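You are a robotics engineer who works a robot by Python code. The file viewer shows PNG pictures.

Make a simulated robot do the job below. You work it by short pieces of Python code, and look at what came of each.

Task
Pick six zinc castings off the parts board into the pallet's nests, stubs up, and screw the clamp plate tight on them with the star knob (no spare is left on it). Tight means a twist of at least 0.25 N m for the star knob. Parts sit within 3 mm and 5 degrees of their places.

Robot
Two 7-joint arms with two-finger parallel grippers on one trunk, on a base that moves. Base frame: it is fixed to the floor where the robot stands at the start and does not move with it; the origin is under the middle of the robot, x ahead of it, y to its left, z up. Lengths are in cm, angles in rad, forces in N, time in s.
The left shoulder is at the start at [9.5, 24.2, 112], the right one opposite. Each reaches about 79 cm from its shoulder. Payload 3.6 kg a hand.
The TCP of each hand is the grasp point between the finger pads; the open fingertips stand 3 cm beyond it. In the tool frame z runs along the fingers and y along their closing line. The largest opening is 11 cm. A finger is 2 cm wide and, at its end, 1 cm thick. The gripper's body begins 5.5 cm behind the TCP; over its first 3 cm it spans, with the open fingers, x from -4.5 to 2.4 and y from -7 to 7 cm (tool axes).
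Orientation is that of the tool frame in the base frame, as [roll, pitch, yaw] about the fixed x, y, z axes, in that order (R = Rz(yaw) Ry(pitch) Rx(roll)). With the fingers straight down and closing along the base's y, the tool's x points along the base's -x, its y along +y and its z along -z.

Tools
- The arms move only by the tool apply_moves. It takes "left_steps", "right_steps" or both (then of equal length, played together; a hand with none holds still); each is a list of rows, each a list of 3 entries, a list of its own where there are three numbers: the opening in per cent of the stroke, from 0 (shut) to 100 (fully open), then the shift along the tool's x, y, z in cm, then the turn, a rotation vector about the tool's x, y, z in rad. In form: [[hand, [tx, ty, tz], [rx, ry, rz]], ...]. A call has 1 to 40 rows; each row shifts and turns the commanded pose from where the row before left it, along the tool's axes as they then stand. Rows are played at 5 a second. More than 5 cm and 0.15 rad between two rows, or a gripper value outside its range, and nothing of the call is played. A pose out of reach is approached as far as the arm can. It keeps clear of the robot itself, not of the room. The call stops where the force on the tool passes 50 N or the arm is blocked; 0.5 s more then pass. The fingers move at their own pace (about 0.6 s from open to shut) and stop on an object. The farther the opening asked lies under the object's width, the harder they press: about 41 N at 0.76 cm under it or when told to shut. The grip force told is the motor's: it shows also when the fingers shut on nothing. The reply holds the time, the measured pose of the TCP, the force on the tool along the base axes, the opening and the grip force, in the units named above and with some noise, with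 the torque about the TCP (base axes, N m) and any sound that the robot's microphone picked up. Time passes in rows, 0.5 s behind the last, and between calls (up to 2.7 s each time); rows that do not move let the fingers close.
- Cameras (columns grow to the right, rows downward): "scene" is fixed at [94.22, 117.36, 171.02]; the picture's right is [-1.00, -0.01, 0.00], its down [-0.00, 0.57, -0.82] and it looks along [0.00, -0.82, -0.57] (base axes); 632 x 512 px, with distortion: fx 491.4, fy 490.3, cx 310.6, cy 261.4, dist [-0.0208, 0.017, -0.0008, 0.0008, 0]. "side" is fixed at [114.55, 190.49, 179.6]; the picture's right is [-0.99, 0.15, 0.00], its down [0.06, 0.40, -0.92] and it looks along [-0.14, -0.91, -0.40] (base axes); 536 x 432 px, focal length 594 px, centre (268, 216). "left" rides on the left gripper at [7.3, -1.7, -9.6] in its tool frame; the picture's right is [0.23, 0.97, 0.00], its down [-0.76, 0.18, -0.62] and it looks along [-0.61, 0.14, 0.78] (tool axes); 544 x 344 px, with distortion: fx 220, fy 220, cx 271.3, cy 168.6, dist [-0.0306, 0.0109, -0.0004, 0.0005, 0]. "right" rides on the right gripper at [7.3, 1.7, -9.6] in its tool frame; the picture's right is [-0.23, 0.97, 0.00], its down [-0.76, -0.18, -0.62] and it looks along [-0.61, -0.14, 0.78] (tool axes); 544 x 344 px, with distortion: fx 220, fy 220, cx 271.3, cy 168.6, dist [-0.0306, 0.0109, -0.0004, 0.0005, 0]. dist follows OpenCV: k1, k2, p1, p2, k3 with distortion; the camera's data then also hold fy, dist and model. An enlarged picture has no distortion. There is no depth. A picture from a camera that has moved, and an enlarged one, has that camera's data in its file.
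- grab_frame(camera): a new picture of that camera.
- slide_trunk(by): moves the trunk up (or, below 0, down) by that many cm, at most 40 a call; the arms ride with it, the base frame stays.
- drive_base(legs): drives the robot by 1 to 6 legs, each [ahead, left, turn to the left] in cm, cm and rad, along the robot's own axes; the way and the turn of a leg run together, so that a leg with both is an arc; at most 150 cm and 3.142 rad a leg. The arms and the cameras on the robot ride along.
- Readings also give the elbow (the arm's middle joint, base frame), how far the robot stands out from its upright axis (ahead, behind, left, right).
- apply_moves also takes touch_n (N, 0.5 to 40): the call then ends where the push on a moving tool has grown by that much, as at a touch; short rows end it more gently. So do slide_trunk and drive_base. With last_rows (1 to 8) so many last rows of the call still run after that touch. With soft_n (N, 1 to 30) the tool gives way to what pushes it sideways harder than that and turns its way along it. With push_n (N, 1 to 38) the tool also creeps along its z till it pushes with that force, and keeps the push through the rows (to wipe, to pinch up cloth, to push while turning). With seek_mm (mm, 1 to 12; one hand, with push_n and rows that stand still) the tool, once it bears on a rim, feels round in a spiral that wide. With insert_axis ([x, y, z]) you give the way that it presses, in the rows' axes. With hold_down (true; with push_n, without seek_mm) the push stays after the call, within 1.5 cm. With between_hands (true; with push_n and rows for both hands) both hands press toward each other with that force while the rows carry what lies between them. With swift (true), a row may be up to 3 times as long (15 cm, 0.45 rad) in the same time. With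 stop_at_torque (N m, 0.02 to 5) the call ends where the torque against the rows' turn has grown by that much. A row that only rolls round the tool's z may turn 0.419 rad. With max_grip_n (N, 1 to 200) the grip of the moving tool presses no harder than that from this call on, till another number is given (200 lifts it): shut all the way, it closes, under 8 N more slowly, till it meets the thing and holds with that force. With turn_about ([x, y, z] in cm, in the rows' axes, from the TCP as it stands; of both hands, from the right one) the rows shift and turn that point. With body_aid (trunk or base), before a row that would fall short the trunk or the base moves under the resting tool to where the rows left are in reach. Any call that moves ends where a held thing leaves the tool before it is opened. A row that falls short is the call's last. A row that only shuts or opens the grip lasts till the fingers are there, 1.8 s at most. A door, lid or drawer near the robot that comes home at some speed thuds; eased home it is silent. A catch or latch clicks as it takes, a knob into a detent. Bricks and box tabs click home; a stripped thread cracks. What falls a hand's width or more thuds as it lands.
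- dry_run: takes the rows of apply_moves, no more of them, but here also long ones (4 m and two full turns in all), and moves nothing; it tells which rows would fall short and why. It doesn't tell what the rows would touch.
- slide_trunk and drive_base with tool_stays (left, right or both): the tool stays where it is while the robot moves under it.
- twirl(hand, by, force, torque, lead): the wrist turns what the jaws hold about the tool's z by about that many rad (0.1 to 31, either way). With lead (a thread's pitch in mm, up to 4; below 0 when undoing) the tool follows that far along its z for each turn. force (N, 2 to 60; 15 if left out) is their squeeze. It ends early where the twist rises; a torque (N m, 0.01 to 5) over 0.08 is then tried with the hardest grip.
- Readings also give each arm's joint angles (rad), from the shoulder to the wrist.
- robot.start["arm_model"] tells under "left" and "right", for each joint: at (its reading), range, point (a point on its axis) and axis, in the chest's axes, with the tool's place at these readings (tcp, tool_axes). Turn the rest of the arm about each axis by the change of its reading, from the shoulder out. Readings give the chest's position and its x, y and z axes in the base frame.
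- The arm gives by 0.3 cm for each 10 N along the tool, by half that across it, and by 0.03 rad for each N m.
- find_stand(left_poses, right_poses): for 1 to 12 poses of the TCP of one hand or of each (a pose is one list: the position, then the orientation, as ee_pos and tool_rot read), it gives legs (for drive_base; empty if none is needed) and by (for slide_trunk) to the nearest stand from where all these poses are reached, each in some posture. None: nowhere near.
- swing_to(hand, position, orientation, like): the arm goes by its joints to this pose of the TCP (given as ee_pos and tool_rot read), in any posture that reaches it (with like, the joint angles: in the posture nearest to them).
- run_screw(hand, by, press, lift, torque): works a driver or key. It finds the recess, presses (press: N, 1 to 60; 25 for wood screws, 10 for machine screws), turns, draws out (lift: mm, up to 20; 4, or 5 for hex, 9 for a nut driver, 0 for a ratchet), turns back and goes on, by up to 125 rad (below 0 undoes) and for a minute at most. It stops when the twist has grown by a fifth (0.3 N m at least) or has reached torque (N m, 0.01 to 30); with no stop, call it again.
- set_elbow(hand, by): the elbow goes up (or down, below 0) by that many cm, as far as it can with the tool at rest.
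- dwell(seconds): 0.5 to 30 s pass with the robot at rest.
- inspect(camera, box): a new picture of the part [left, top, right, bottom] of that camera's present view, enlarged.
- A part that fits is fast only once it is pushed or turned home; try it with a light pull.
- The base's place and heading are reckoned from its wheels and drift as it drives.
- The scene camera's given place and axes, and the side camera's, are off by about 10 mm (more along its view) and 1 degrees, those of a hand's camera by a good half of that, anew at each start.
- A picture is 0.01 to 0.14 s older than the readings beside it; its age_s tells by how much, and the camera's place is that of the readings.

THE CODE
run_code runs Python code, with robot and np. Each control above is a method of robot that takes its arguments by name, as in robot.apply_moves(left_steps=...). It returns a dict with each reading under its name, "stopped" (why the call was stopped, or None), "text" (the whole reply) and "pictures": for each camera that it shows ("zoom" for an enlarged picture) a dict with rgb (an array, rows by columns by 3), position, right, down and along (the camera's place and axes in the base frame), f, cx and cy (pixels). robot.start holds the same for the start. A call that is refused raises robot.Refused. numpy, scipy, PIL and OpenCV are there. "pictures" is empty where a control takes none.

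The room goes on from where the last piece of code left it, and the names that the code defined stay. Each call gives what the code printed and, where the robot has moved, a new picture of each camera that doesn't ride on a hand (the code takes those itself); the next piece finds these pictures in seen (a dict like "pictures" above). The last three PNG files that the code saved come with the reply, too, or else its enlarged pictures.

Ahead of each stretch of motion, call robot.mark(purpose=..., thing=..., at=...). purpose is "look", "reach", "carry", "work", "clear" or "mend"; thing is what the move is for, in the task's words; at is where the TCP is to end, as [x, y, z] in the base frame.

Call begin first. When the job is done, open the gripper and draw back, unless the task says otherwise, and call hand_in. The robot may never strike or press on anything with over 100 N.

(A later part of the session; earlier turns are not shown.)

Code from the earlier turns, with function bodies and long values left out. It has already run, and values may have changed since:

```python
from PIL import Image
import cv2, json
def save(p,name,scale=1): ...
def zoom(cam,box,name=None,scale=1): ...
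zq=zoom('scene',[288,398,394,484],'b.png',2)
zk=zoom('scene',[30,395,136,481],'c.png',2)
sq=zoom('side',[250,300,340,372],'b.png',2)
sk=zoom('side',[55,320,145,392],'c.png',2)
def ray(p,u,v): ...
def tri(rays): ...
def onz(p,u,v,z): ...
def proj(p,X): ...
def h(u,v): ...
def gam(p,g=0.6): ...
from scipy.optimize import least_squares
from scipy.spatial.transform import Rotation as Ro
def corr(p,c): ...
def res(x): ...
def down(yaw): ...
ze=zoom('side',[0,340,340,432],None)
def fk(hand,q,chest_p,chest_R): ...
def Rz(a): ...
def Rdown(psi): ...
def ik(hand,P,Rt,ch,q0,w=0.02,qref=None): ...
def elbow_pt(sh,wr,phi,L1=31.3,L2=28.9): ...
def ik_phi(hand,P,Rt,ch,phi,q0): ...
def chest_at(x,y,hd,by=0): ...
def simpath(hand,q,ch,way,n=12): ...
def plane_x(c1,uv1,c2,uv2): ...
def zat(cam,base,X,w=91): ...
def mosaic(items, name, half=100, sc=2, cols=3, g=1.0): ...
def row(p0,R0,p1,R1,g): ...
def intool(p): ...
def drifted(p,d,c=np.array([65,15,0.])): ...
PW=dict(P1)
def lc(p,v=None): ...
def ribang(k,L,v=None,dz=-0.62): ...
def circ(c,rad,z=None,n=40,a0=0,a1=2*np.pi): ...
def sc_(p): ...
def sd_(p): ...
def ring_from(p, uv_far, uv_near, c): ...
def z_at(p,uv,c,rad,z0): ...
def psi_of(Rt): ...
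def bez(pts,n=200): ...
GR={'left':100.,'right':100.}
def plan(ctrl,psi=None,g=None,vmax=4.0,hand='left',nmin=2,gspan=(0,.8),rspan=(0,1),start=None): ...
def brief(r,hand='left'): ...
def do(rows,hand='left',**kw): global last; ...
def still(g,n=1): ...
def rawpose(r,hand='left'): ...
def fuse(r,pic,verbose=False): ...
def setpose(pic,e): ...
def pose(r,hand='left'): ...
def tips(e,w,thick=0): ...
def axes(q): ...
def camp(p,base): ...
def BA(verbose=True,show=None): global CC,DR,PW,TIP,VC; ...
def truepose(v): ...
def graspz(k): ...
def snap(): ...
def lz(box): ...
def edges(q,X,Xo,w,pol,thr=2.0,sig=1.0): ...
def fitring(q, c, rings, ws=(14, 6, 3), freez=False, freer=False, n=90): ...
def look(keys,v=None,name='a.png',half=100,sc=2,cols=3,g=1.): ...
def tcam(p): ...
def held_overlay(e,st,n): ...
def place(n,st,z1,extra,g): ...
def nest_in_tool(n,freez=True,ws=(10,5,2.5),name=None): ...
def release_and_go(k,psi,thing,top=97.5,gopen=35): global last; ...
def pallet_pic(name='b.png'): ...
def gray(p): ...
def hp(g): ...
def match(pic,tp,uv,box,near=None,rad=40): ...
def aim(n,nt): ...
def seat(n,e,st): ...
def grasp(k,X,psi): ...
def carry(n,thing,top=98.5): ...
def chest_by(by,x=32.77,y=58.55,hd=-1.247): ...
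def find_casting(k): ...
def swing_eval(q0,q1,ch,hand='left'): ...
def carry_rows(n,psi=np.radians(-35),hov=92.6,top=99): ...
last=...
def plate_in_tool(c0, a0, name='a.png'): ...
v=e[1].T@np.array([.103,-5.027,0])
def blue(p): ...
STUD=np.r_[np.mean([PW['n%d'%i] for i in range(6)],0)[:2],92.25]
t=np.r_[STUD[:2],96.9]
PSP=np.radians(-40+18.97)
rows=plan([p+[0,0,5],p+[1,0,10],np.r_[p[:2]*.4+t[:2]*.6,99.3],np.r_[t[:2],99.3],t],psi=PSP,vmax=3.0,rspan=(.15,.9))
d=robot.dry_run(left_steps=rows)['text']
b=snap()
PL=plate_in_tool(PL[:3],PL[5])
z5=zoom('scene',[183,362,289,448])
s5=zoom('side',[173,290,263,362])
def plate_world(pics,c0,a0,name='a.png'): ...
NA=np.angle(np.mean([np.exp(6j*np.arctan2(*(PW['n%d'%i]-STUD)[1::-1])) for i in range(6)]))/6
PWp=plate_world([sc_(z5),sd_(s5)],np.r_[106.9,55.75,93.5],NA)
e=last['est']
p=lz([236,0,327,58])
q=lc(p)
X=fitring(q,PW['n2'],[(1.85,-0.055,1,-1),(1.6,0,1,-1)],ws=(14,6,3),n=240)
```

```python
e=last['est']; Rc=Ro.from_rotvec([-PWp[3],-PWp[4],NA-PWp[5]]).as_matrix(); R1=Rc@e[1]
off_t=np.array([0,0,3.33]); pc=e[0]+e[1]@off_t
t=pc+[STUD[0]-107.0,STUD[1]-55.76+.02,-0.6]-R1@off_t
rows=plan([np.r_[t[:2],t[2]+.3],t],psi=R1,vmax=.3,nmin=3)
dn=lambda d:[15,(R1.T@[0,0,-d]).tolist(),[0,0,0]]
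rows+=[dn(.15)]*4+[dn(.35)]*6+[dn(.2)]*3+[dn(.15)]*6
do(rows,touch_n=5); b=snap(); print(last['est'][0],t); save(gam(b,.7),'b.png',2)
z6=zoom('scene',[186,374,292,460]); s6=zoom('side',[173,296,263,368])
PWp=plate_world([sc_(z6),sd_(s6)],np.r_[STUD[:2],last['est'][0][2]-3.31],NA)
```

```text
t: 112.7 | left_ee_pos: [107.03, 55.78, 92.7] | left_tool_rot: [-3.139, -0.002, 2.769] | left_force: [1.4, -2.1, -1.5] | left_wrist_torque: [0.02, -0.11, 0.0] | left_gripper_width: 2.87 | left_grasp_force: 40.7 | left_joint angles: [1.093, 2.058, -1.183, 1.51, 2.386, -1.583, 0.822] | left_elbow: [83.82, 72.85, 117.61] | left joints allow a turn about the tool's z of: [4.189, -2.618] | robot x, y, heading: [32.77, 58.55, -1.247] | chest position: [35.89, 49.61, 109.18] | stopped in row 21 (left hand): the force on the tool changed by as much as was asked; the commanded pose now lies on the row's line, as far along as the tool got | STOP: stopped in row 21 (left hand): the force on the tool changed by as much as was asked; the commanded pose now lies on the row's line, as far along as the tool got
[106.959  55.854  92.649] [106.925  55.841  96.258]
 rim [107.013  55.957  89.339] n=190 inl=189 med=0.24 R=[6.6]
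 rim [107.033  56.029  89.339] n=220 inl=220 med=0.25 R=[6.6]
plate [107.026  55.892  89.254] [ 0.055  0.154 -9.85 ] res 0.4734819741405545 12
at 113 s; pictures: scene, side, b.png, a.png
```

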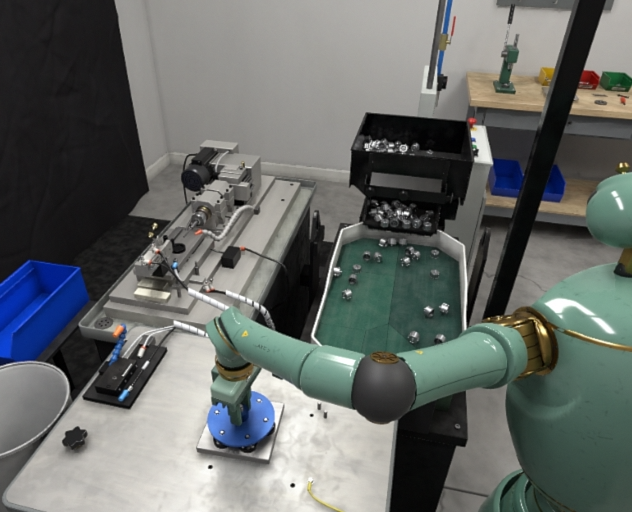

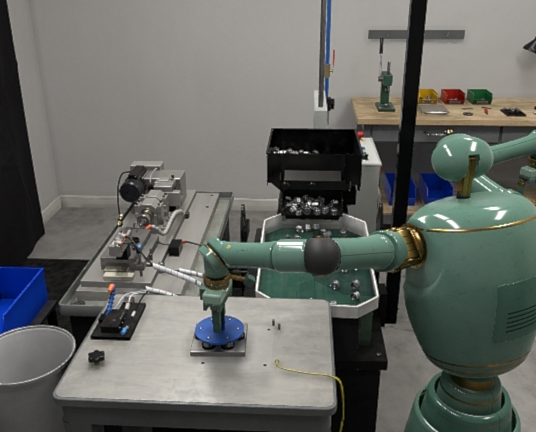

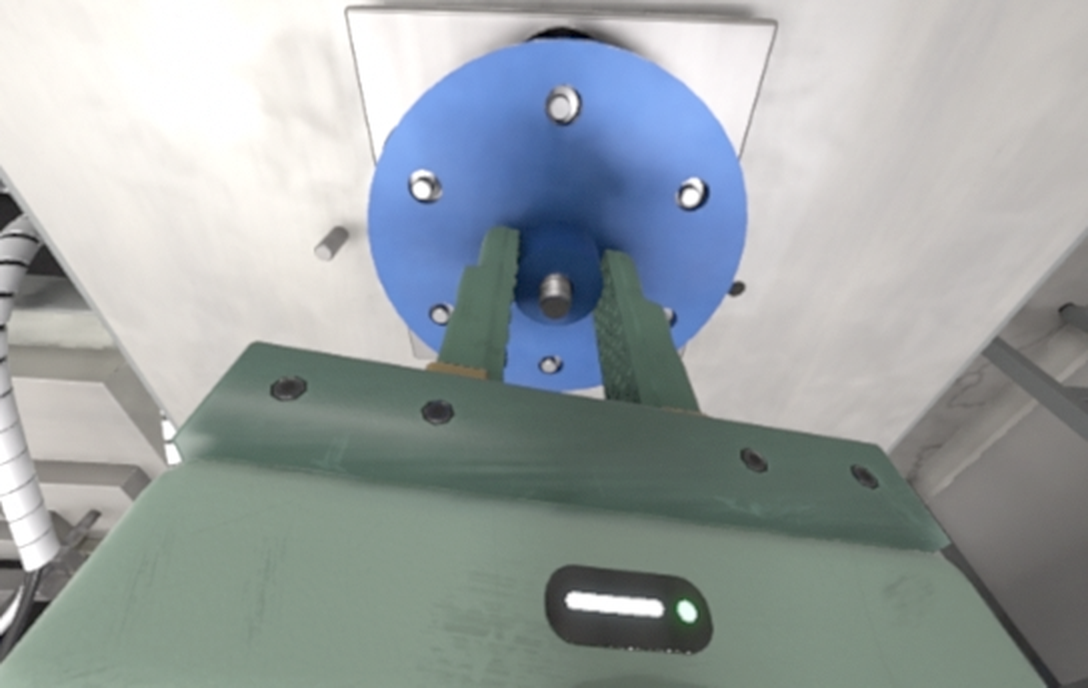

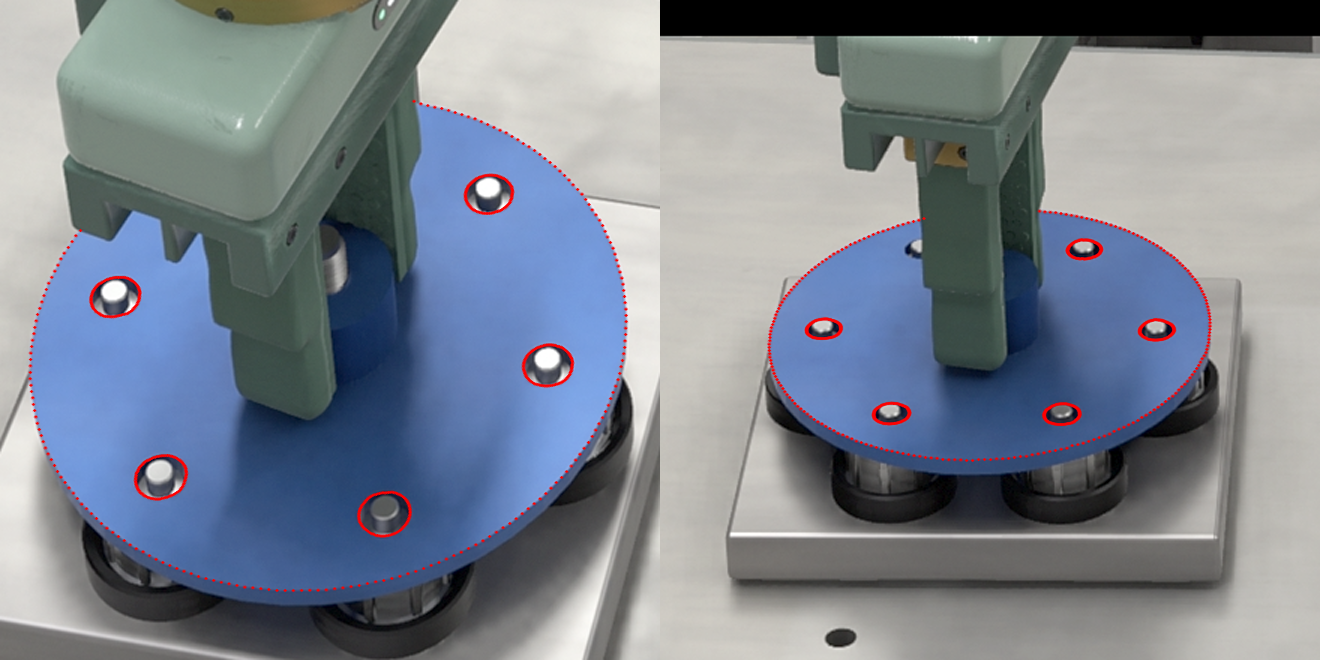

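```python
zk2=zoom('scene',[40,410,110,467]); sk2=zoom('side',[66,334,126,382])
KN=PW['knob'].copy(); print(KN)
q1,q2=sc_(zk2),sd_(sk2)
bkk=mosaic([('scene',zk2,proj(q1,KN-[0,0,1])),('side',sk2,proj(q2,KN-[0,0,1]))],'a.png',half=125,sc=3,cols=2,g=.45)
lob=np.array([onz(sc_(zk),*h(*uv),KN[2]-.1) for uv in [(569,371),(665,416),(637,527),(487,605),(384,558),(425,437)]])
c=lob.mean(0); d=lob-c; print(c,np.linalg.norm(d,axis=1),np.degrees(np.arctan2(d[:,1],d[:,0])))
lob=np.array([onz(sd_(sk),*h(*uv),KN[2]-.1) for uv in [(497,356),(583,373),(584,434),(490,479),(398,461),(400,398)]])
c=lob.mean(0); d=lob-c; print(c,np.linalg.norm(d,axis=1),np.degrees(np.arctan2(d[:,1],d[:,0])))
zec=sd_(ze)
for uv in [(1020,786),(600,773),(200,760),(1060,750),(168,745)]: print('table edge',onz(zec,*h(*uv),84.9))
```

```text
[138.969  59.697  87.346]
[139.021  59.577  87.246] [2.208 2.189 2.214 2.257 2.265 2.238] [ -84.869 -142.13   159.526   95.797   38.373  -23.223]
[138.99   59.539  87.246] [2.22  2.194 2.232 2.255 2.226 2.273] [ -86.607 -144.381  154.541   94.879   35.284  -26.042]
table edge [85.521 85.276 84.9  ]
table edge [115.892  78.909  84.9  ]
table edge [145.468  72.641  84.9  ]
table edge [81.615 81.933 84.9  ]
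table edge [148.136  70.503  84.9  ]
at 113 s; pictures: a.png
```

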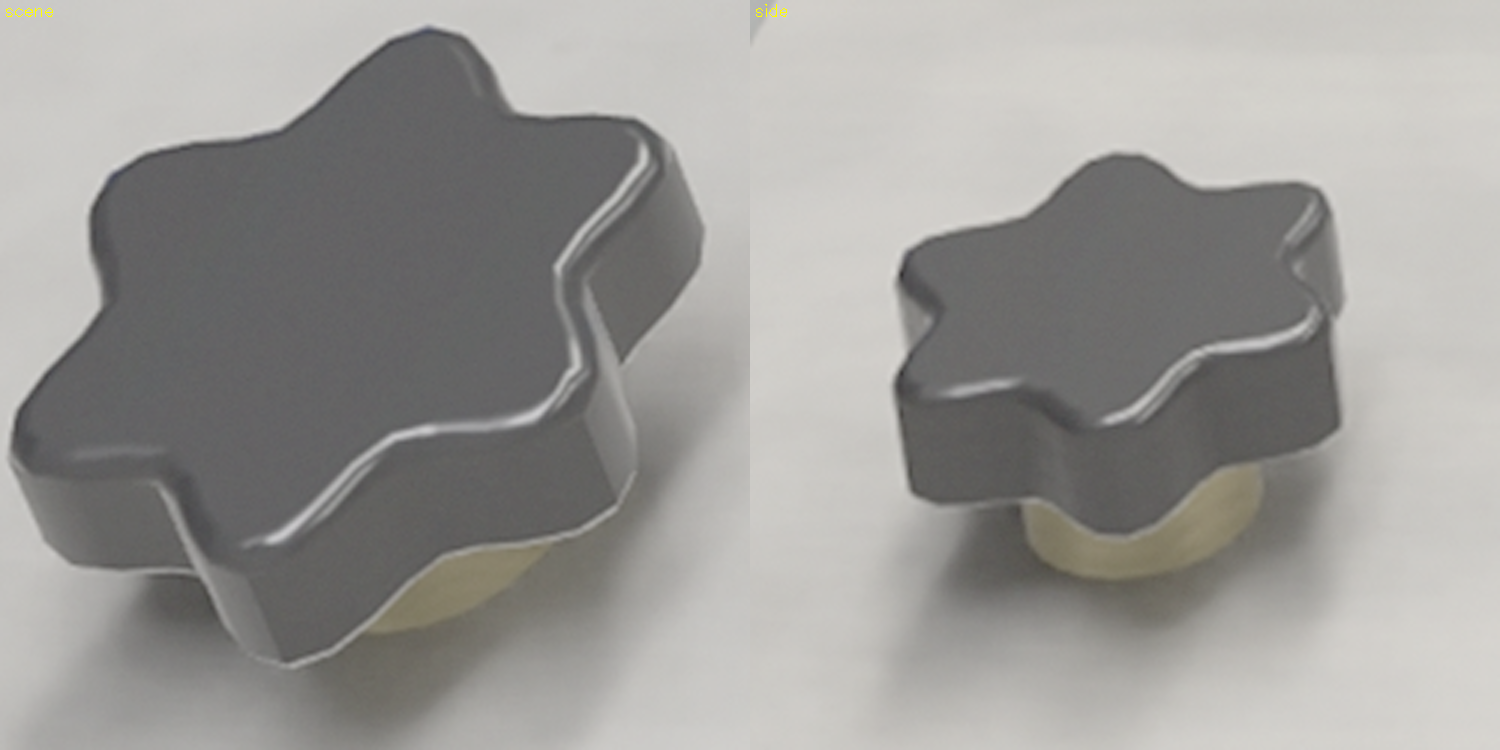

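```python
KN[:2]=[139.0,59.6]
B1=np.array([32.77,58.55,0]); H1=-1.247; B2=np.array([114,112.5,0]); H2=-1.745
P=Rz(H1-H2)@(np.r_[KN[:2],99.5]-B2)+B1; Rt=Rdown(np.radians(-84.5)+H1-H2); print(P)
p,_=pose(last); robot.mark(purpose='clear',thing='clamp plate',at=(p+[0,0,6.5]).tolist())
e=last['est']; GR['left']=40
do(still(40)+plan([p+[0,0,6.5]],g=52,vmax=2.5,gspan=(.3,1),start=e)); snap()
chn=(np.array(last['chest position']),np.array(last['chest axes']).T); qf=np.array(last['left_joint angles'])
for q0 in([2.1,1.15,-1.6,1.9,2.5,-2.05,1.8],[1.95,1.15,-1.45,1.9,2.5,-2.2,1.8]):
    q1,er,m=ik('left',P,Rt,chn,np.array(q0),w=.3); o=swing_eval(qf,q1,chn); print(q1,er,m); print(o[::2].round(1))
```

```text
[80.002 24.017 99.5  ]
t: 114.1 | left_ee_pos: [106.91, 55.84, 99.14] | left_tool_rot: [-3.14, 0.0, 2.768] | left_force: [-0.5, -0.2, 0.2] | left_wrist_torque: [-0.03, 0.01, 0.0] | left_gripper_width: 5.67 | left_grasp_force: 0.0 | left_joint angles: [1.004, 2.117, -0.993, 1.47, 2.522, -1.763, 0.873] | left_elbow: [83.02, 72.53, 119.98] | left joints allow a turn about the tool's z of: [4.538, -2.443] | robot x, y, heading: [32.77, 58.55, -1.247] | chest position: [35.87, 49.64, 109.18] | STOP: None
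[ 2.134  1.167 -1.635  1.936  2.52  -2.158  1.806] 0.0006440159032410715 0.3427410480140871
[[  0.  106.9  55.9  99.1  83.2  72.4 120.1   nan]
 [  3.5 104.8  52.6  95.7  84.7  72.  117.1   5.7]
 [  6.1 102.4  48.7  93.3  86.   71.  114.4  10.3]
 [  7.7  99.8  44.7  91.8  87.3  69.3 112.2  13.8]
 [  8.5  97.   40.6  91.1  88.4  67.2 110.4  16. ]
 [  8.4  94.1  36.7  91.3  89.4  64.6 109.3  16.7]
 [  7.7  91.1  33.2  92.2  90.1  61.8 108.8  16.1]
 [  6.3  88.1  30.1  93.5  90.5  58.9 108.9  14. ]
 [  4.5  85.3  27.6  95.3  90.7  56.  109.7  10.6]
 [  2.4  82.5  25.5  97.3  90.5  53.2 111.2   5.9]
 [  0.   80.   24.   99.5  90.   50.6 113.2   nan]]
[ 2.001  1.166 -1.473  1.936  2.543 -2.248  1.872] 0.0008376634285139927 0.3198359435963041
[[  0.  106.9  55.9  99.1  83.2  72.4 120.1   nan]
 [  3.2 104.8  52.5  96.   84.7  71.9 117.3   5.5]
 [  5.6 102.5  48.7  93.7  86.1  70.8 114.7   9.9]
 [  7.2  99.9  44.7  92.3  87.3  69.2 112.5  13.1]
 [  7.9  97.2  40.8  91.7  88.4  67.1 110.7  15.1]
 [  7.9  94.3  37.   91.8  89.4  64.6 109.5  15.8]
 [  7.3  91.4  33.6  92.6  90.1  61.8 108.8  15.2]
 [  6.   88.5  30.5  93.8  90.5  58.9 108.6  13.2]
 [  4.3  85.5  27.9  95.5  90.7  55.9 109.1  10. ]
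 [  2.3  82.7  25.7  97.4  90.6  53.  110.2   5.5]
 [  0.   80.   24.   99.5  90.1  50.3 111.7   nan]]
at 114 s; pictures: scene, side
```

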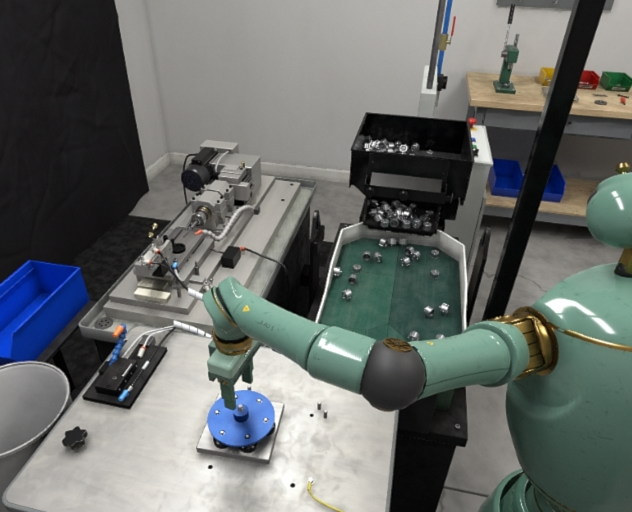

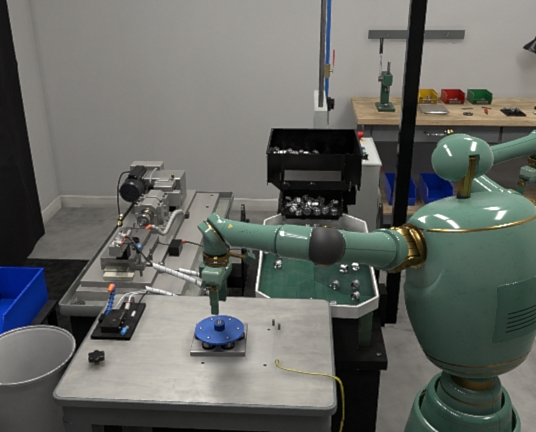

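```python
for z in(99.5,103,106):
  for a in(1.3,1.5,1.7,1.9):
    def f(q):
        p,Rr,_=fk('left',q,*chn); return np.r_[p-np.r_[P[:2],z],30*Ro.from_matrix(Rr@Rt.T).as_rotvec(),5*(q[0]-a)]
    q1=least_squares(f,[a,1.15,.5-a,1.9,2.5,-2.3,1.9]).x; o=swing_eval(qf,q1,chn)
    print(z,q1.round(2),'min z',o[:,3].min().round(1),'z at 10%,20%',o[[2,4],3].round(1),'elbow',o[-1,6].round(0))
```

```text
99.5 [ 1.42  1.04 -0.73  1.94  3.12 -3.14  2.66] min z 94.2 z at 10%,20% [96.9 95.4] elbow 104.0
99.5 [ 1.5   1.07 -0.84  1.94  2.83 -2.81  2.34] min z 93.6 z at 10%,20% [96.7 95.1] elbow 105.0
99.5 [ 1.7   1.13 -1.1   1.94  2.64 -2.5   2.07] min z 92.8 z at 10%,20% [96.5 94.6] elbow 108.0
99.5 [ 1.9   1.16 -1.35  1.94  2.57 -2.32  1.93] min z 92.1 z at 10%,20% [96.2 94. ] elbow 111.0
103 [ 1.59  1.05 -0.84  1.91  3.21 -3.14  2.67] min z 95.0 z at 10%,20% [96.9 95.6] elbow 107.0
103 [ 1.62  1.05 -0.87  1.9   3.22 -3.14  2.67] min z 95.0 z at 10%,20% [96.9 95.6] elbow 107.0
103 [ 1.7   1.07 -0.98  1.89  2.95 -2.84  2.37] min z 94.4 z at 10%,20% [96.8 95.3] elbow 108.0
103 [ 1.9   1.12 -1.24  1.89  2.75 -2.54  2.09] min z 93.5 z at 10%,20% [96.5 94.7] elbow 111.0
106 [ 1.74  1.06 -0.95  1.87  3.28 -3.14  2.68] min z 95.4 z at 10%,20% [97.  95.8] elbow 109.0
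106 [ 1.77  1.06 -0.98  1.86  3.29 -3.14  2.68] min z 95.3 z at 10%,20% [96.9 95.7] elbow 110.0
106 [ 1.8   1.06 -1.01  1.85  3.3  -3.14  2.67] min z 95.3 z at 10%,20% [96.9 95.7] elbow 110.0
106 [ 1.9   1.08 -1.14  1.84  3.   -2.8   2.34] min z 94.7 z at 10%,20% [96.7 95.2] elbow 111.0
at 114 s; pictures: none, as the robot has not moved
```

```python
b=snap(); q=lc(b); im=cv2.resize(gam(b,.6)['rgb'],None,fx=2,fy=2,interpolation=cv2.INTER_CUBIC)
def leg(a,bb):
    th=bb[2]-a[2]; d=np.array(bb[:2])-a[:2]; L=np.linalg.norm(d)*(1 if abs(th)<1e-6 else (th/2)/np.sin(th/2)); an=np.arctan2(d[1],d[0])-a[2]-th/2
    return [float(L*np.cos(an)),float(L*np.sin(an)),float(th)]
W=[np.array([32.77,58.55,-1.247]),np.array([56,120,-1.247]),np.array([114,112.5,-1.745])]
legs=[leg(W[0],W[1]),leg(W[1],W[2])]; print(legs)
def trace(legs,s0,n=8):
    s=s0.copy(); out=[]
    for L in legs:
        for i in range(n*10):
            s[:2]+=(Rz(s[2]+L[2]/n/20)@[L[0],L[1],0])[:2]/n/10; s[2]+=L[2]/n/10
            if i%10==9: out.append(s.copy())
    return np.array(out)
rel=Rz(-H1)@(last['est'][0]-B1); relE=Rz(-H1)@(np.array(last['right_elbow'])-B1)
for s in trace(legs,W[0]):
    hp_=Rz(s[2])@rel+[s[0],s[1],0]; re=Rz(s[2])@relE+[s[0],s[1],0]
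    print(s.round(2),'corner',np.hypot(s[0]-83,s[1]-85).round(1),'hand',hp_.round(0),'r elbow',re.round(0))
    if (np.r_[hp_[:2],0]-q['position'])@q['along']>0: cv2.circle(im,tuple(np.round(proj(q,np.r_[hp_[:2],0])*2).astype(int).tolist()),4,(255,0,0),-1)
Image.fromarray(im).save('a.png'); save(gam(lz([340,60,544,290]),.6),'b.png',2)
```

```text
[[-50.86567269614816, 41.574255750023106, 0.0], [11.936133769798062, 57.87357120013235, -0.498]]
[35.67 66.23 -1.25] corner 50.9 hand [110.  64.  99.] r elbow [ 23.  18. 114.]
[38.58 73.91 -1.25] corner 45.8 hand [113.  71.  99.] r elbow [ 26.  25. 114.]
[41.48 81.59 -1.25] corner 41.7 hand [116.  79.  99.] r elbow [ 28.  33. 114.]
[44.38 89.27 -1.25] corner 38.9 hand [119.  87.  99.] r elbow [ 31.  41. 114.]
[47.29 96.96 -1.25] corner 37.7 hand [121.  94.  99.] r elbow [ 34.  49. 114.]
[ 50.19 104.64  -1.25] corner 38.2 hand [124. 102.  99.] r elbow [ 37.  56. 114.]
[ 53.1  112.32  -1.25] corner 40.5 hand [127. 110.  99.] r elbow [ 40.  64. 114.]
[ 56.   120.    -1.25] corner 44.2 hand [130. 117.  99.] r elbow [ 43.  72. 114.]
[ 63.36 120.66  -1.31] corner 40.7 hand [137. 113.  99.] r elbow [ 47.  73. 114.]
[ 70.74 120.86  -1.37] corner 37.9 hand [144. 109.  99.] r elbow [ 52.  74. 114.]
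[ 78.12 120.6   -1.43] corner 35.9 hand [150. 104.  99.] r elbow [ 56.  75. 114.]
[ 85.47 119.88  -1.5 ] corner 35.0 hand [157.  99.  99.] r elbow [ 61.  76. 114.]
[ 92.76 118.7   -1.56] corner 35.1 hand [163.  93.  99.] r elbow [ 66.  77. 114.]
[ 99.96 117.08  -1.62] corner 36.3 hand [168.  88.  99.] r elbow [ 70.  77. 114.]
[107.05 115.01  -1.68] corner 38.5 hand [173.  81.  99.] r elbow [ 75.  77. 114.]
[114.   112.5   -1.74] corner 41.4 hand [178.  75.  99.] r elbow [ 79.  76. 114.]
at 114 s; pictures: a.png, b.png
```

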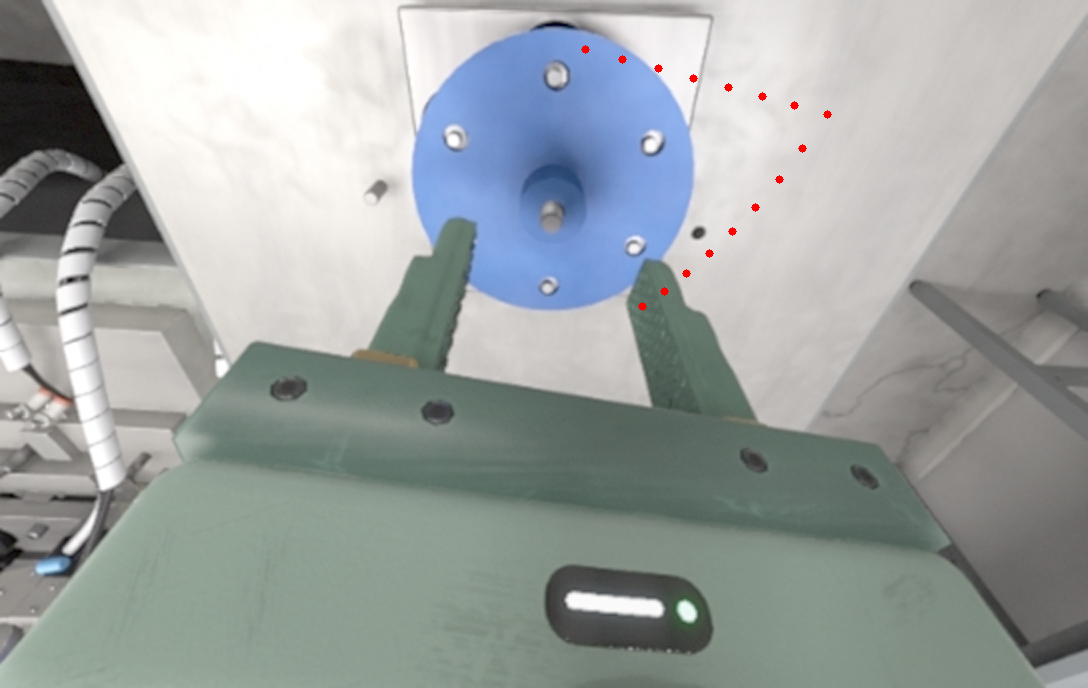

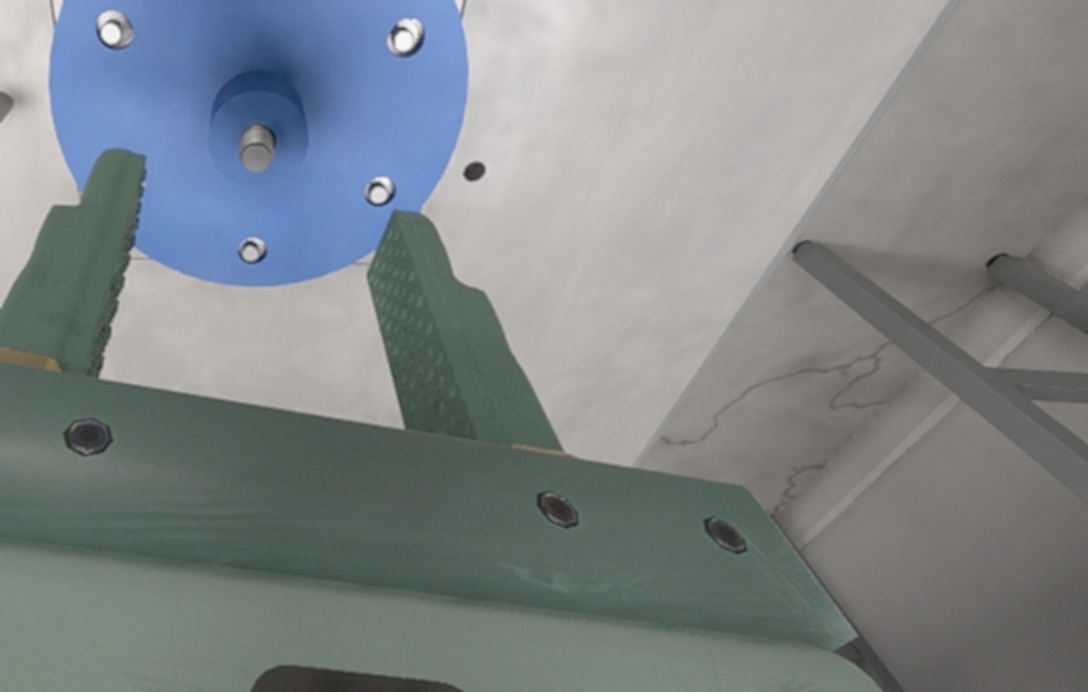

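```python
print('bench leg',onz(q,*h(915,286),0))
robot.mark(purpose='reach',thing='star knob',at=[139,59.6,89.2])
last=robot.drive_base(legs=legs); print(last['text'],last['stopped']); b=snap(); save(gam(b,.6),'a.png',2)
```

```text
bench leg [181.801 154.66    0.   ]
t: 122.0
left_ee_pos: [177.12, 74.82, 99.27]
left_tool_rot: [-3.14, 0.0, 2.276]
left_force: [-0.2, -0.6, 0.1]
left_wrist_torque: [0.0, 0.02, 0.0]
left_gripper_width: 5.67
left_grasp_force: 0.1
left_joint angles: [1.0, 2.105, -0.993, 1.45, 2.522, -1.766, 0.866]
left_elbow: [164.2, 100.4, 119.77]
right_ee_pos: [55.88, 90.25, 103.83]
right_tool_rot: [3.141, -0.007, 1.398]
right_force: [0.5, 0.2, 0.6]
right_wrist_torque: [0.01, 0.02, -0.01]
right_gripper_width: 11.0
right_grasp_force: 0.0
right_joint angles: [1.937, 0.005, 1.173, 1.995, 0.386, 2.384, 0.175]
right_elbow: [79.41, 74.92, 113.56]
trunk travel left (down, up): [-20.5, 55.8]
robot x, y, heading: [113.31, 111.55, -1.743]
stands out: [48.1, 27.8, 74.8, 59.8]
chest position: [111.15, 103.13, 109.42]
chest axes: [[-0.1643, -0.956, -0.2429], [0.9854, -0.1704, 0.0041], [-0.0453, -0.2387, 0.97]] None
at 122 s; pictures: scene, side, a.png
```

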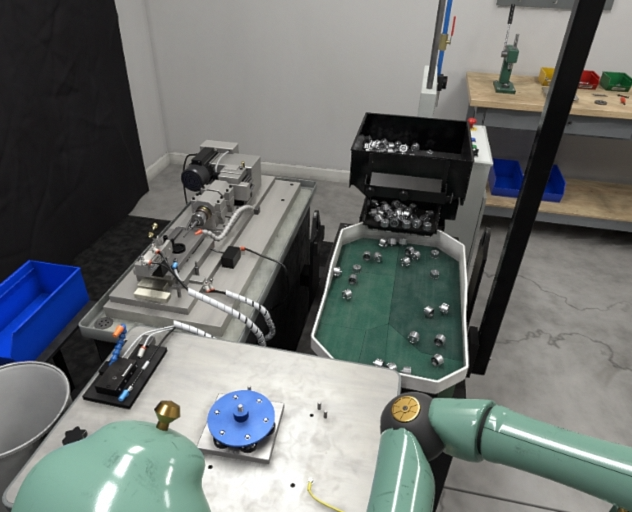

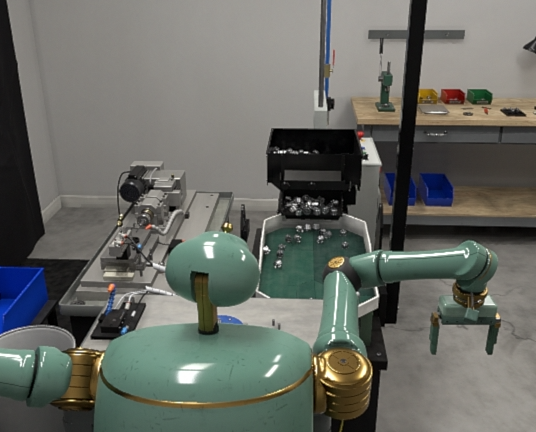

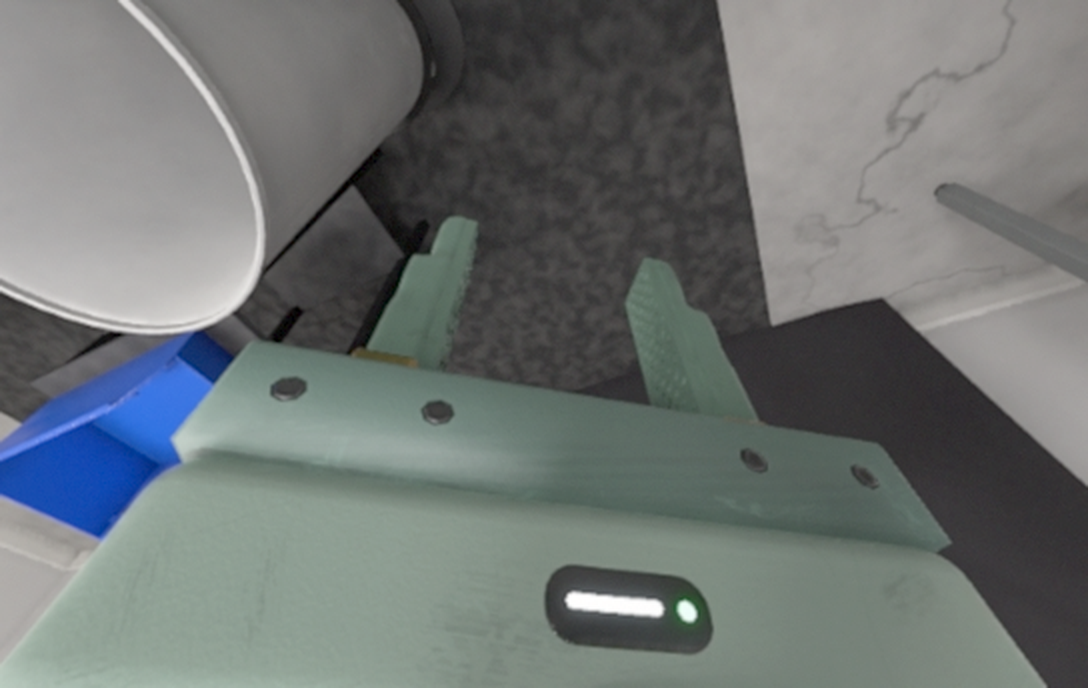

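```python
chn=(np.array(last['chest position']),np.array(last['chest axes']).T); qf=np.array(last['left_joint angles'])
P=np.r_[KN[:2],96]; Rt=Rdown(np.radians(-84.5))
def f(q):
    p,Rr,_=fk('left',q,*chn); return np.r_[p-P,30*Ro.from_matrix(Rr@Rt.T).as_rotvec(),5*(q[0]-1.65)]
q1=least_squares(f,[1.65,1.15,-1.15,1.9,2.5,-2.3,1.9]).x; o=swing_eval(qf,q1,chn); print(q1); print(o[::2].round(1))
assert o[:,3].min()>91
robot.mark(purpose='reach',thing='star knob',at=[139,59.6,89.2])
last=robot.swing_to(hand='left',position=P.tolist(),orientation=Ro.from_matrix(Rt).as_euler('xyz').tolist(),like=q1.tolist()); brief(last); b=snap(); save(gam(b,.6),'a.png',2)
print(proj(lc(b),KN)*2)
k1=setpose(zat('left',lc(b),KN,w=110),last['est']); save(gam(k1,.5),'b.png',2)
```

```text
[ 1.65   1.188 -1.176  1.962  2.439 -2.285  1.864]
[[  0.  177.   74.9  99.5 163.7 100.6 120.3   0.3]
 [  2.6 173.7  72.8  96.6 164.6  99.2 117.9   4.3]
 [  4.5 170.   70.6  94.4 165.3  97.5 115.7   7.8]
 [  5.8 166.2  68.5  92.9 165.6  95.5 113.6  10.3]
 [  6.4 162.2  66.6  92.  165.6  93.4 111.8  11.8]
 [  6.5 158.2  64.8  91.6 165.4  91.  110.3  12.3]
 [  6.  154.2  63.3  91.7 164.8  88.5 109.1  11.7]
 [  5.1 150.2  62.   92.3 163.9  86.  108.3  10.2]
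 [  3.7 146.4  60.9  93.2 162.8  83.4 107.8   7.7]
 [  2.  142.6  60.1  94.5 161.4  80.9 107.7   4.3]
 [  0.  139.   59.6  96.  159.8  78.5 108.    0.2]]
t: 124.2 | left_ee_pos: [139.01, 59.71, 96.12] | left_tool_rot: [3.14, -0.002, 1.669] | left_force: [-0.6, 0.6, 1.0] | left_wrist_torque: [-0.01, -0.01, 0.02] | left_gripper_width: 5.67 | left_grasp_force: 0.0 | left_joint angles: [1.696, 1.196, -1.216, 1.969, 2.456, -2.278, 1.869] | left_elbow: [160.25, 78.02, 108.1] | robot x, y, heading: [113.28, 111.56, -1.743] | chest position: [111.1, 103.03, 109.25] | STOP: None
[552.361 205.995]
at 124 s; pictures: scene, side, a.png, b.png
```

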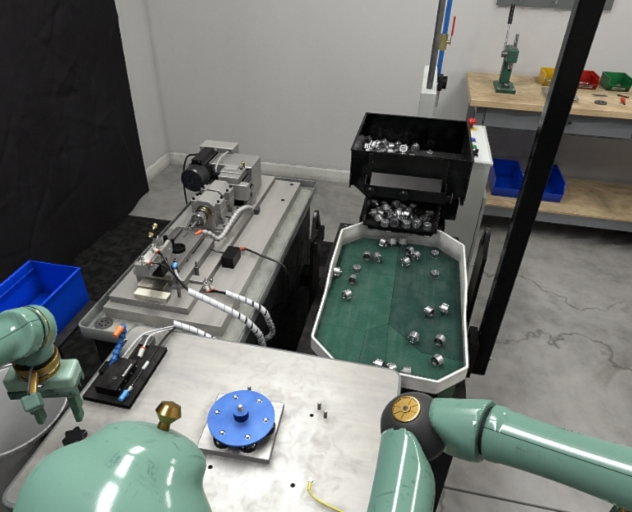

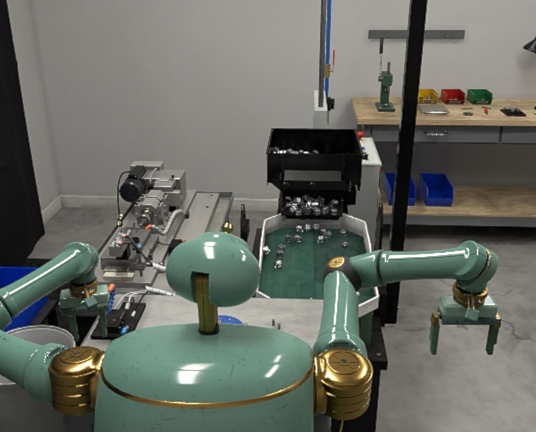

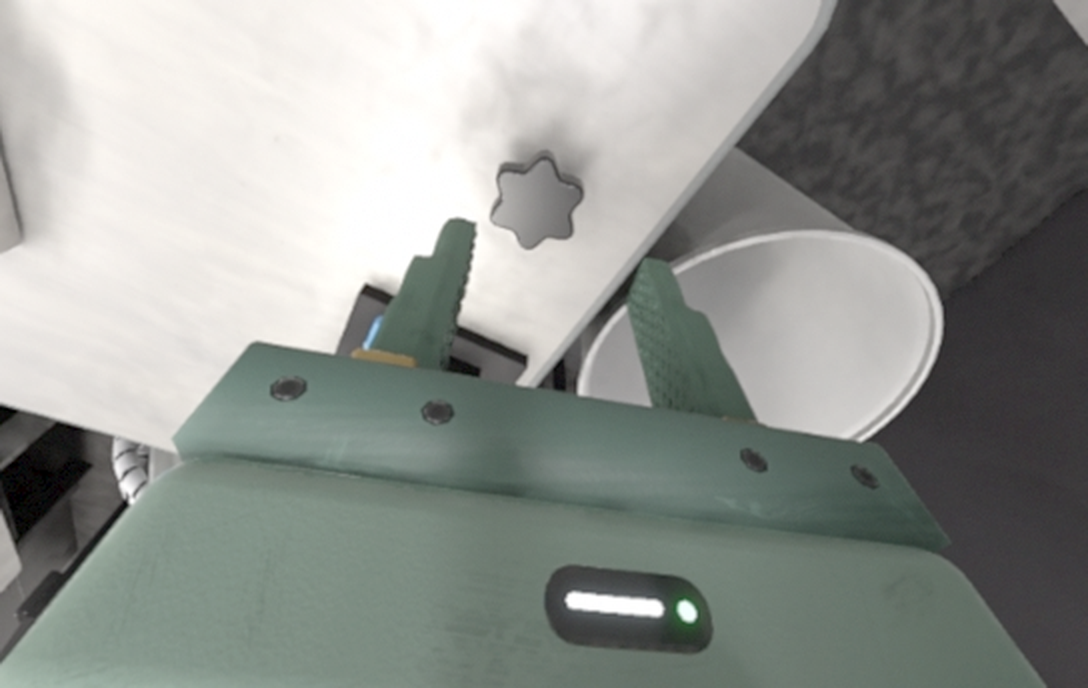

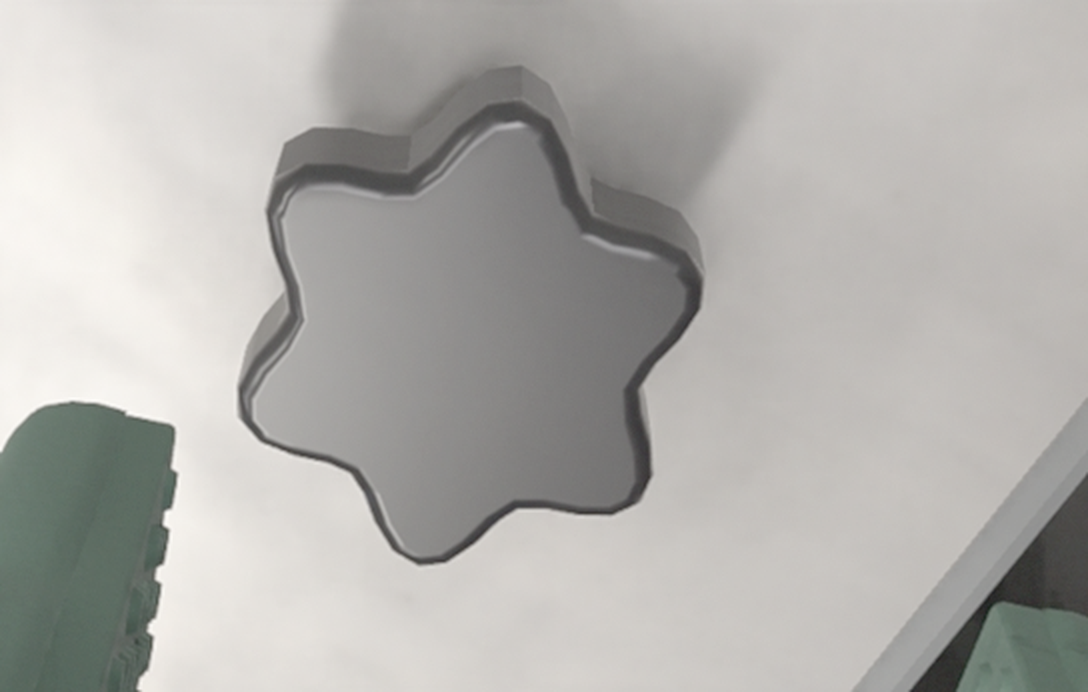

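```python
def star(q,uvs,z):
    V=np.array([onz(q,*h(*uv),z) for uv in uvs]); c=V.mean(0); d=V-c
    return c,np.linalg.norm(d,axis=1),np.degrees(np.angle(np.exp(6j*np.arctan2(d[:,1],d[:,0])).mean())/6)
c,rr,an=star(lc(k1),[(414,195),(585,232),(625,389),(515,501),(360,468),(303,320)],87.35); print(c,rr,an)
print(star(lc(k1),[(519,101),(701,276),(634,508),(426,565),(240,412),(279,181)],87.2))
KN2=c; PSK=np.radians(an-90); t=np.r_[c[:2],88.65]
do(plan([np.r_[c[:2],93],np.r_[c[:2],91],t],psi=PSK,vmax=2.2)); snap(); print(last['est'][0],t)
KB=[215,100,345,182]; k2=lz(KB); save(gam(k2,.45),'b.png',2)
```

```text
[138.318  59.302  87.35 ] [1.548 1.576 1.533 1.553 1.549 1.557] 5.920624818121912
(array([138.315,  59.297,  87.2  ]), array([2.3  , 2.28 , 2.311, 2.29 , 2.276, 2.286]), np.float64(-24.139713984555776))
t: 126.5 | left_ee_pos: [138.24, 59.22, 88.4] | left_tool_rot: [3.139, 0.0, 1.669] | left_force: [0.0, -0.1, -0.3] | left_wrist_torque: [0.04, 0.03, 0.01] | left_gripper_width: 5.67 | left_grasp_force: 0.2 | left_joint angles: [1.473, 1.176, -1.199, 1.965, 2.162, -2.053, 1.721] | left_elbow: [160.05, 78.02, 104.38] | left joints allow a turn about the tool's z of: [5.236, -1.222] | robot x, y, heading: [113.28, 111.56, -1.743] | chest position: [111.09, 103.04, 109.25] | STOP: None
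[138.299  59.132  88.466] [138.318  59.302  88.65 ]
at 126 s; pictures: scene, side, b.png
```

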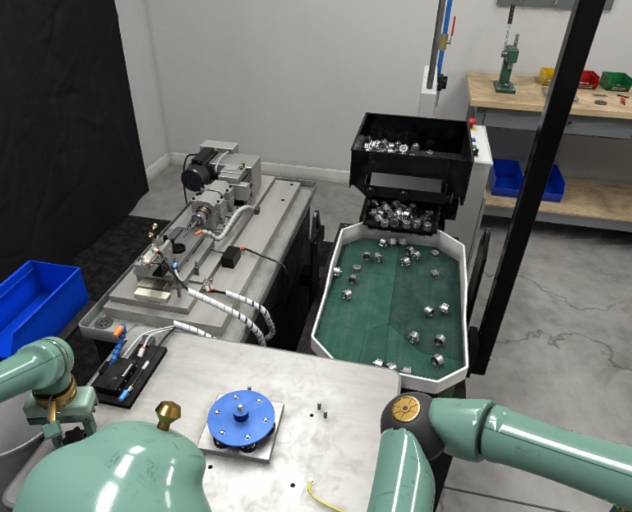

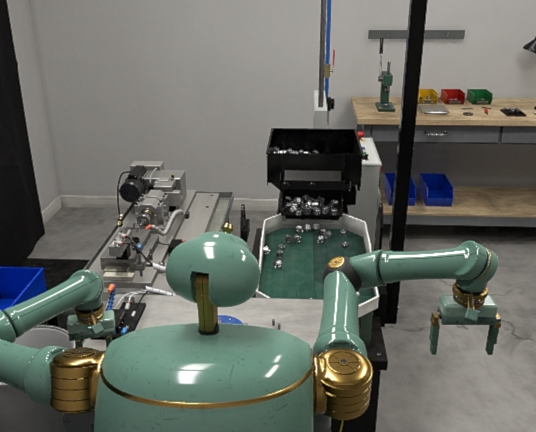

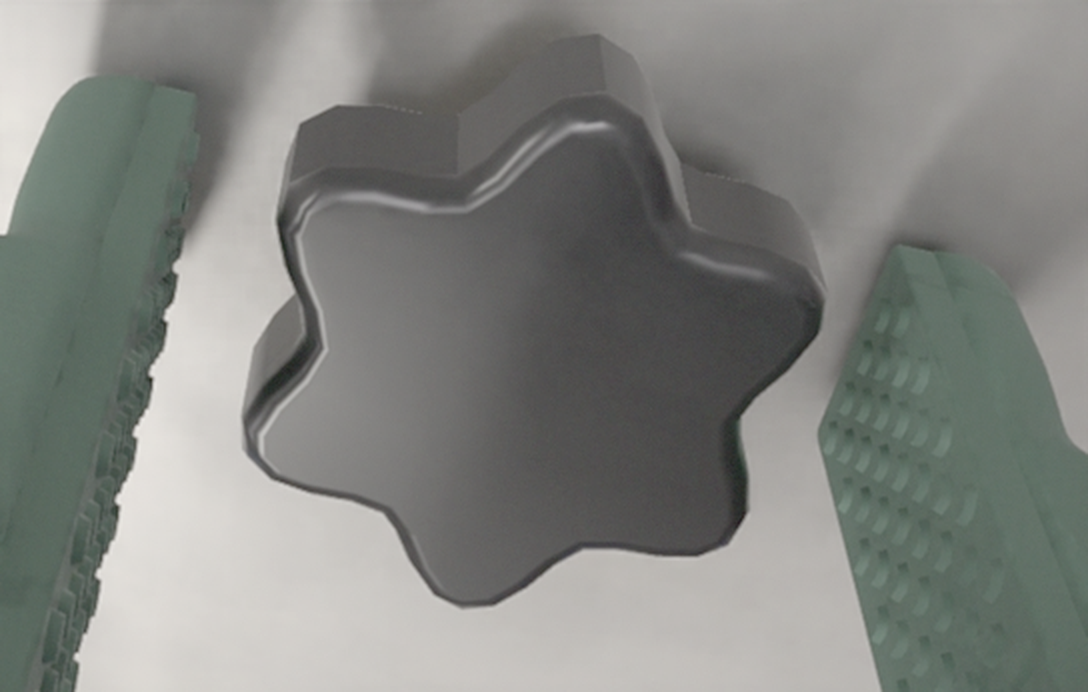

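```python
L1=[(519,101),(701,276),(634,508),(426,565),(240,412),(279,181)]; L2=[(604,92),(824,290),(729,546),(466,608),(246,452),(291,184)]
for z in(87.2,87.35,87.5,87.65):
    print(z,star(lc(k1),L1,z)[0],star(lc(k1),L1,z)[1].mean().round(3),star(lc(k2),L2,z),star(lc(k2),L2,z)[1].mean().round(3))
print(star(sc_(zk),[(569,371),(670,422),(640,535),(487,612),(382,562),(424,437)],87.2))
zk3=zoom('scene',[40,404,110,461]); q=sc_(zk3); e=last['est']; dd=np.r_[KN[:2]-KN2[:2],0]
mosaic([('',zk3,proj(q,KN),[proj(q,tips((e[0]+dd,e[1]),5.67+.19))])],'a.png',half=200,sc=2,cols=1,g=.5);
```

```text
87.2 [138.315  59.297  87.2  ] 2.291 (array([138.236,  59.206,  87.2  ]), array([2.352, 2.319, 2.365, 2.352, 2.317, 2.347]), np.float64(-23.715806290959645)) 2.342
87.35 [138.298  59.354  87.35 ] 2.273 (array([138.201,  59.293,  87.35 ]), array([2.322, 2.29 , 2.335, 2.323, 2.288, 2.317]), np.float64(-23.715806290959634)) 2.313
87.5 [138.282  59.412  87.5  ] 2.256 (array([138.165,  59.381,  87.5  ]), array([2.293, 2.261, 2.305, 2.293, 2.259, 2.288]), np.float64(-23.715806290959602)) 2.283
87.65 [138.265  59.469  87.65 ] 2.238 (array([138.13 ,  59.469,  87.65 ]), array([2.263, 2.232, 2.276, 2.264, 2.23 , 2.258]), np.float64(-23.71580629095944)) 2.254
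(array([139.002,  59.622,  87.2  ]), array([2.291, 2.234, 2.298, 2.308, 2.3  , 2.326]), np.float64(-23.443762829243656))
at 126 s; pictures: a.png
```

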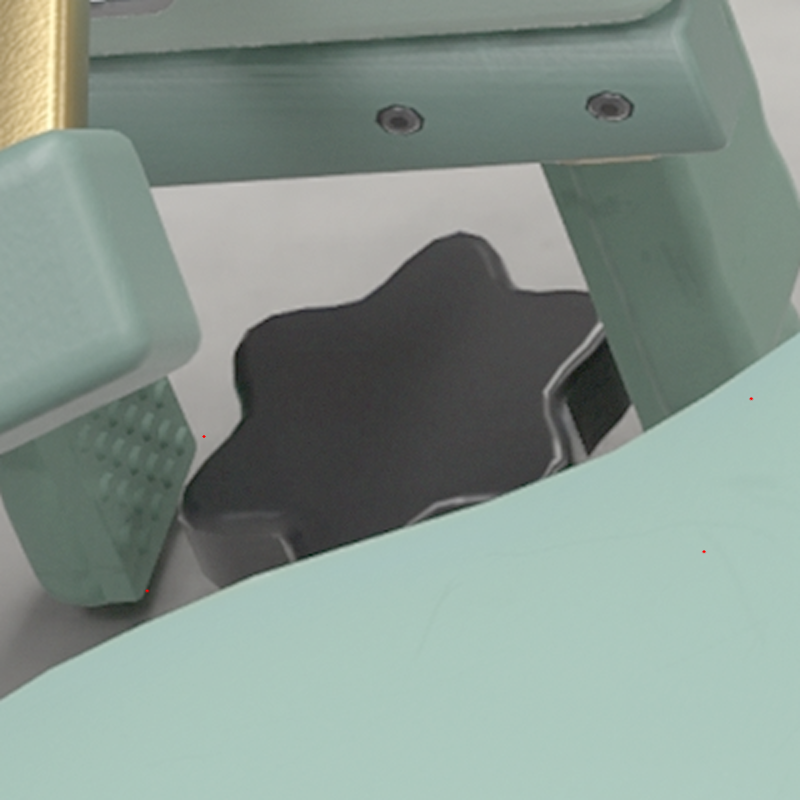

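```python
p,Rt=pose(last); d=Rt.T@np.array([-.12,.23,.1])
do([[48,(d*.6).tolist(),[0,0,0]],[43,(d*.4).tolist(),[0,0,0]]]+still(25,1)); snap(); print(last['est'][0])
k3=lz(KB); save(gam(k3,.45),'b.png',2)
```

```text
t: 127.5 | left_ee_pos: [138.23, 59.3, 88.58] | left_tool_rot: [-3.137, 0.0, 1.668] | left_force: [0.3, -0.3, -0.6] | left_wrist_torque: [-0.01, 0.01, 0.01] | left_gripper_width: 3.84 | left_grasp_force: 40.9 | left_joint angles: [1.471, 1.185, -1.196, 1.979, 2.164, -2.044, 1.721] | left_elbow: [160.12, 78.52, 104.8] | left joints allow a turn about the tool's z of: [5.236, -1.222] | robot x, y, heading: [113.28, 111.56, -1.743] | chest position: [111.08, 103.04, 109.25] | STOP: None
[138.25   59.381  88.59 ]
at 128 s; pictures: scene, side, b.png
```

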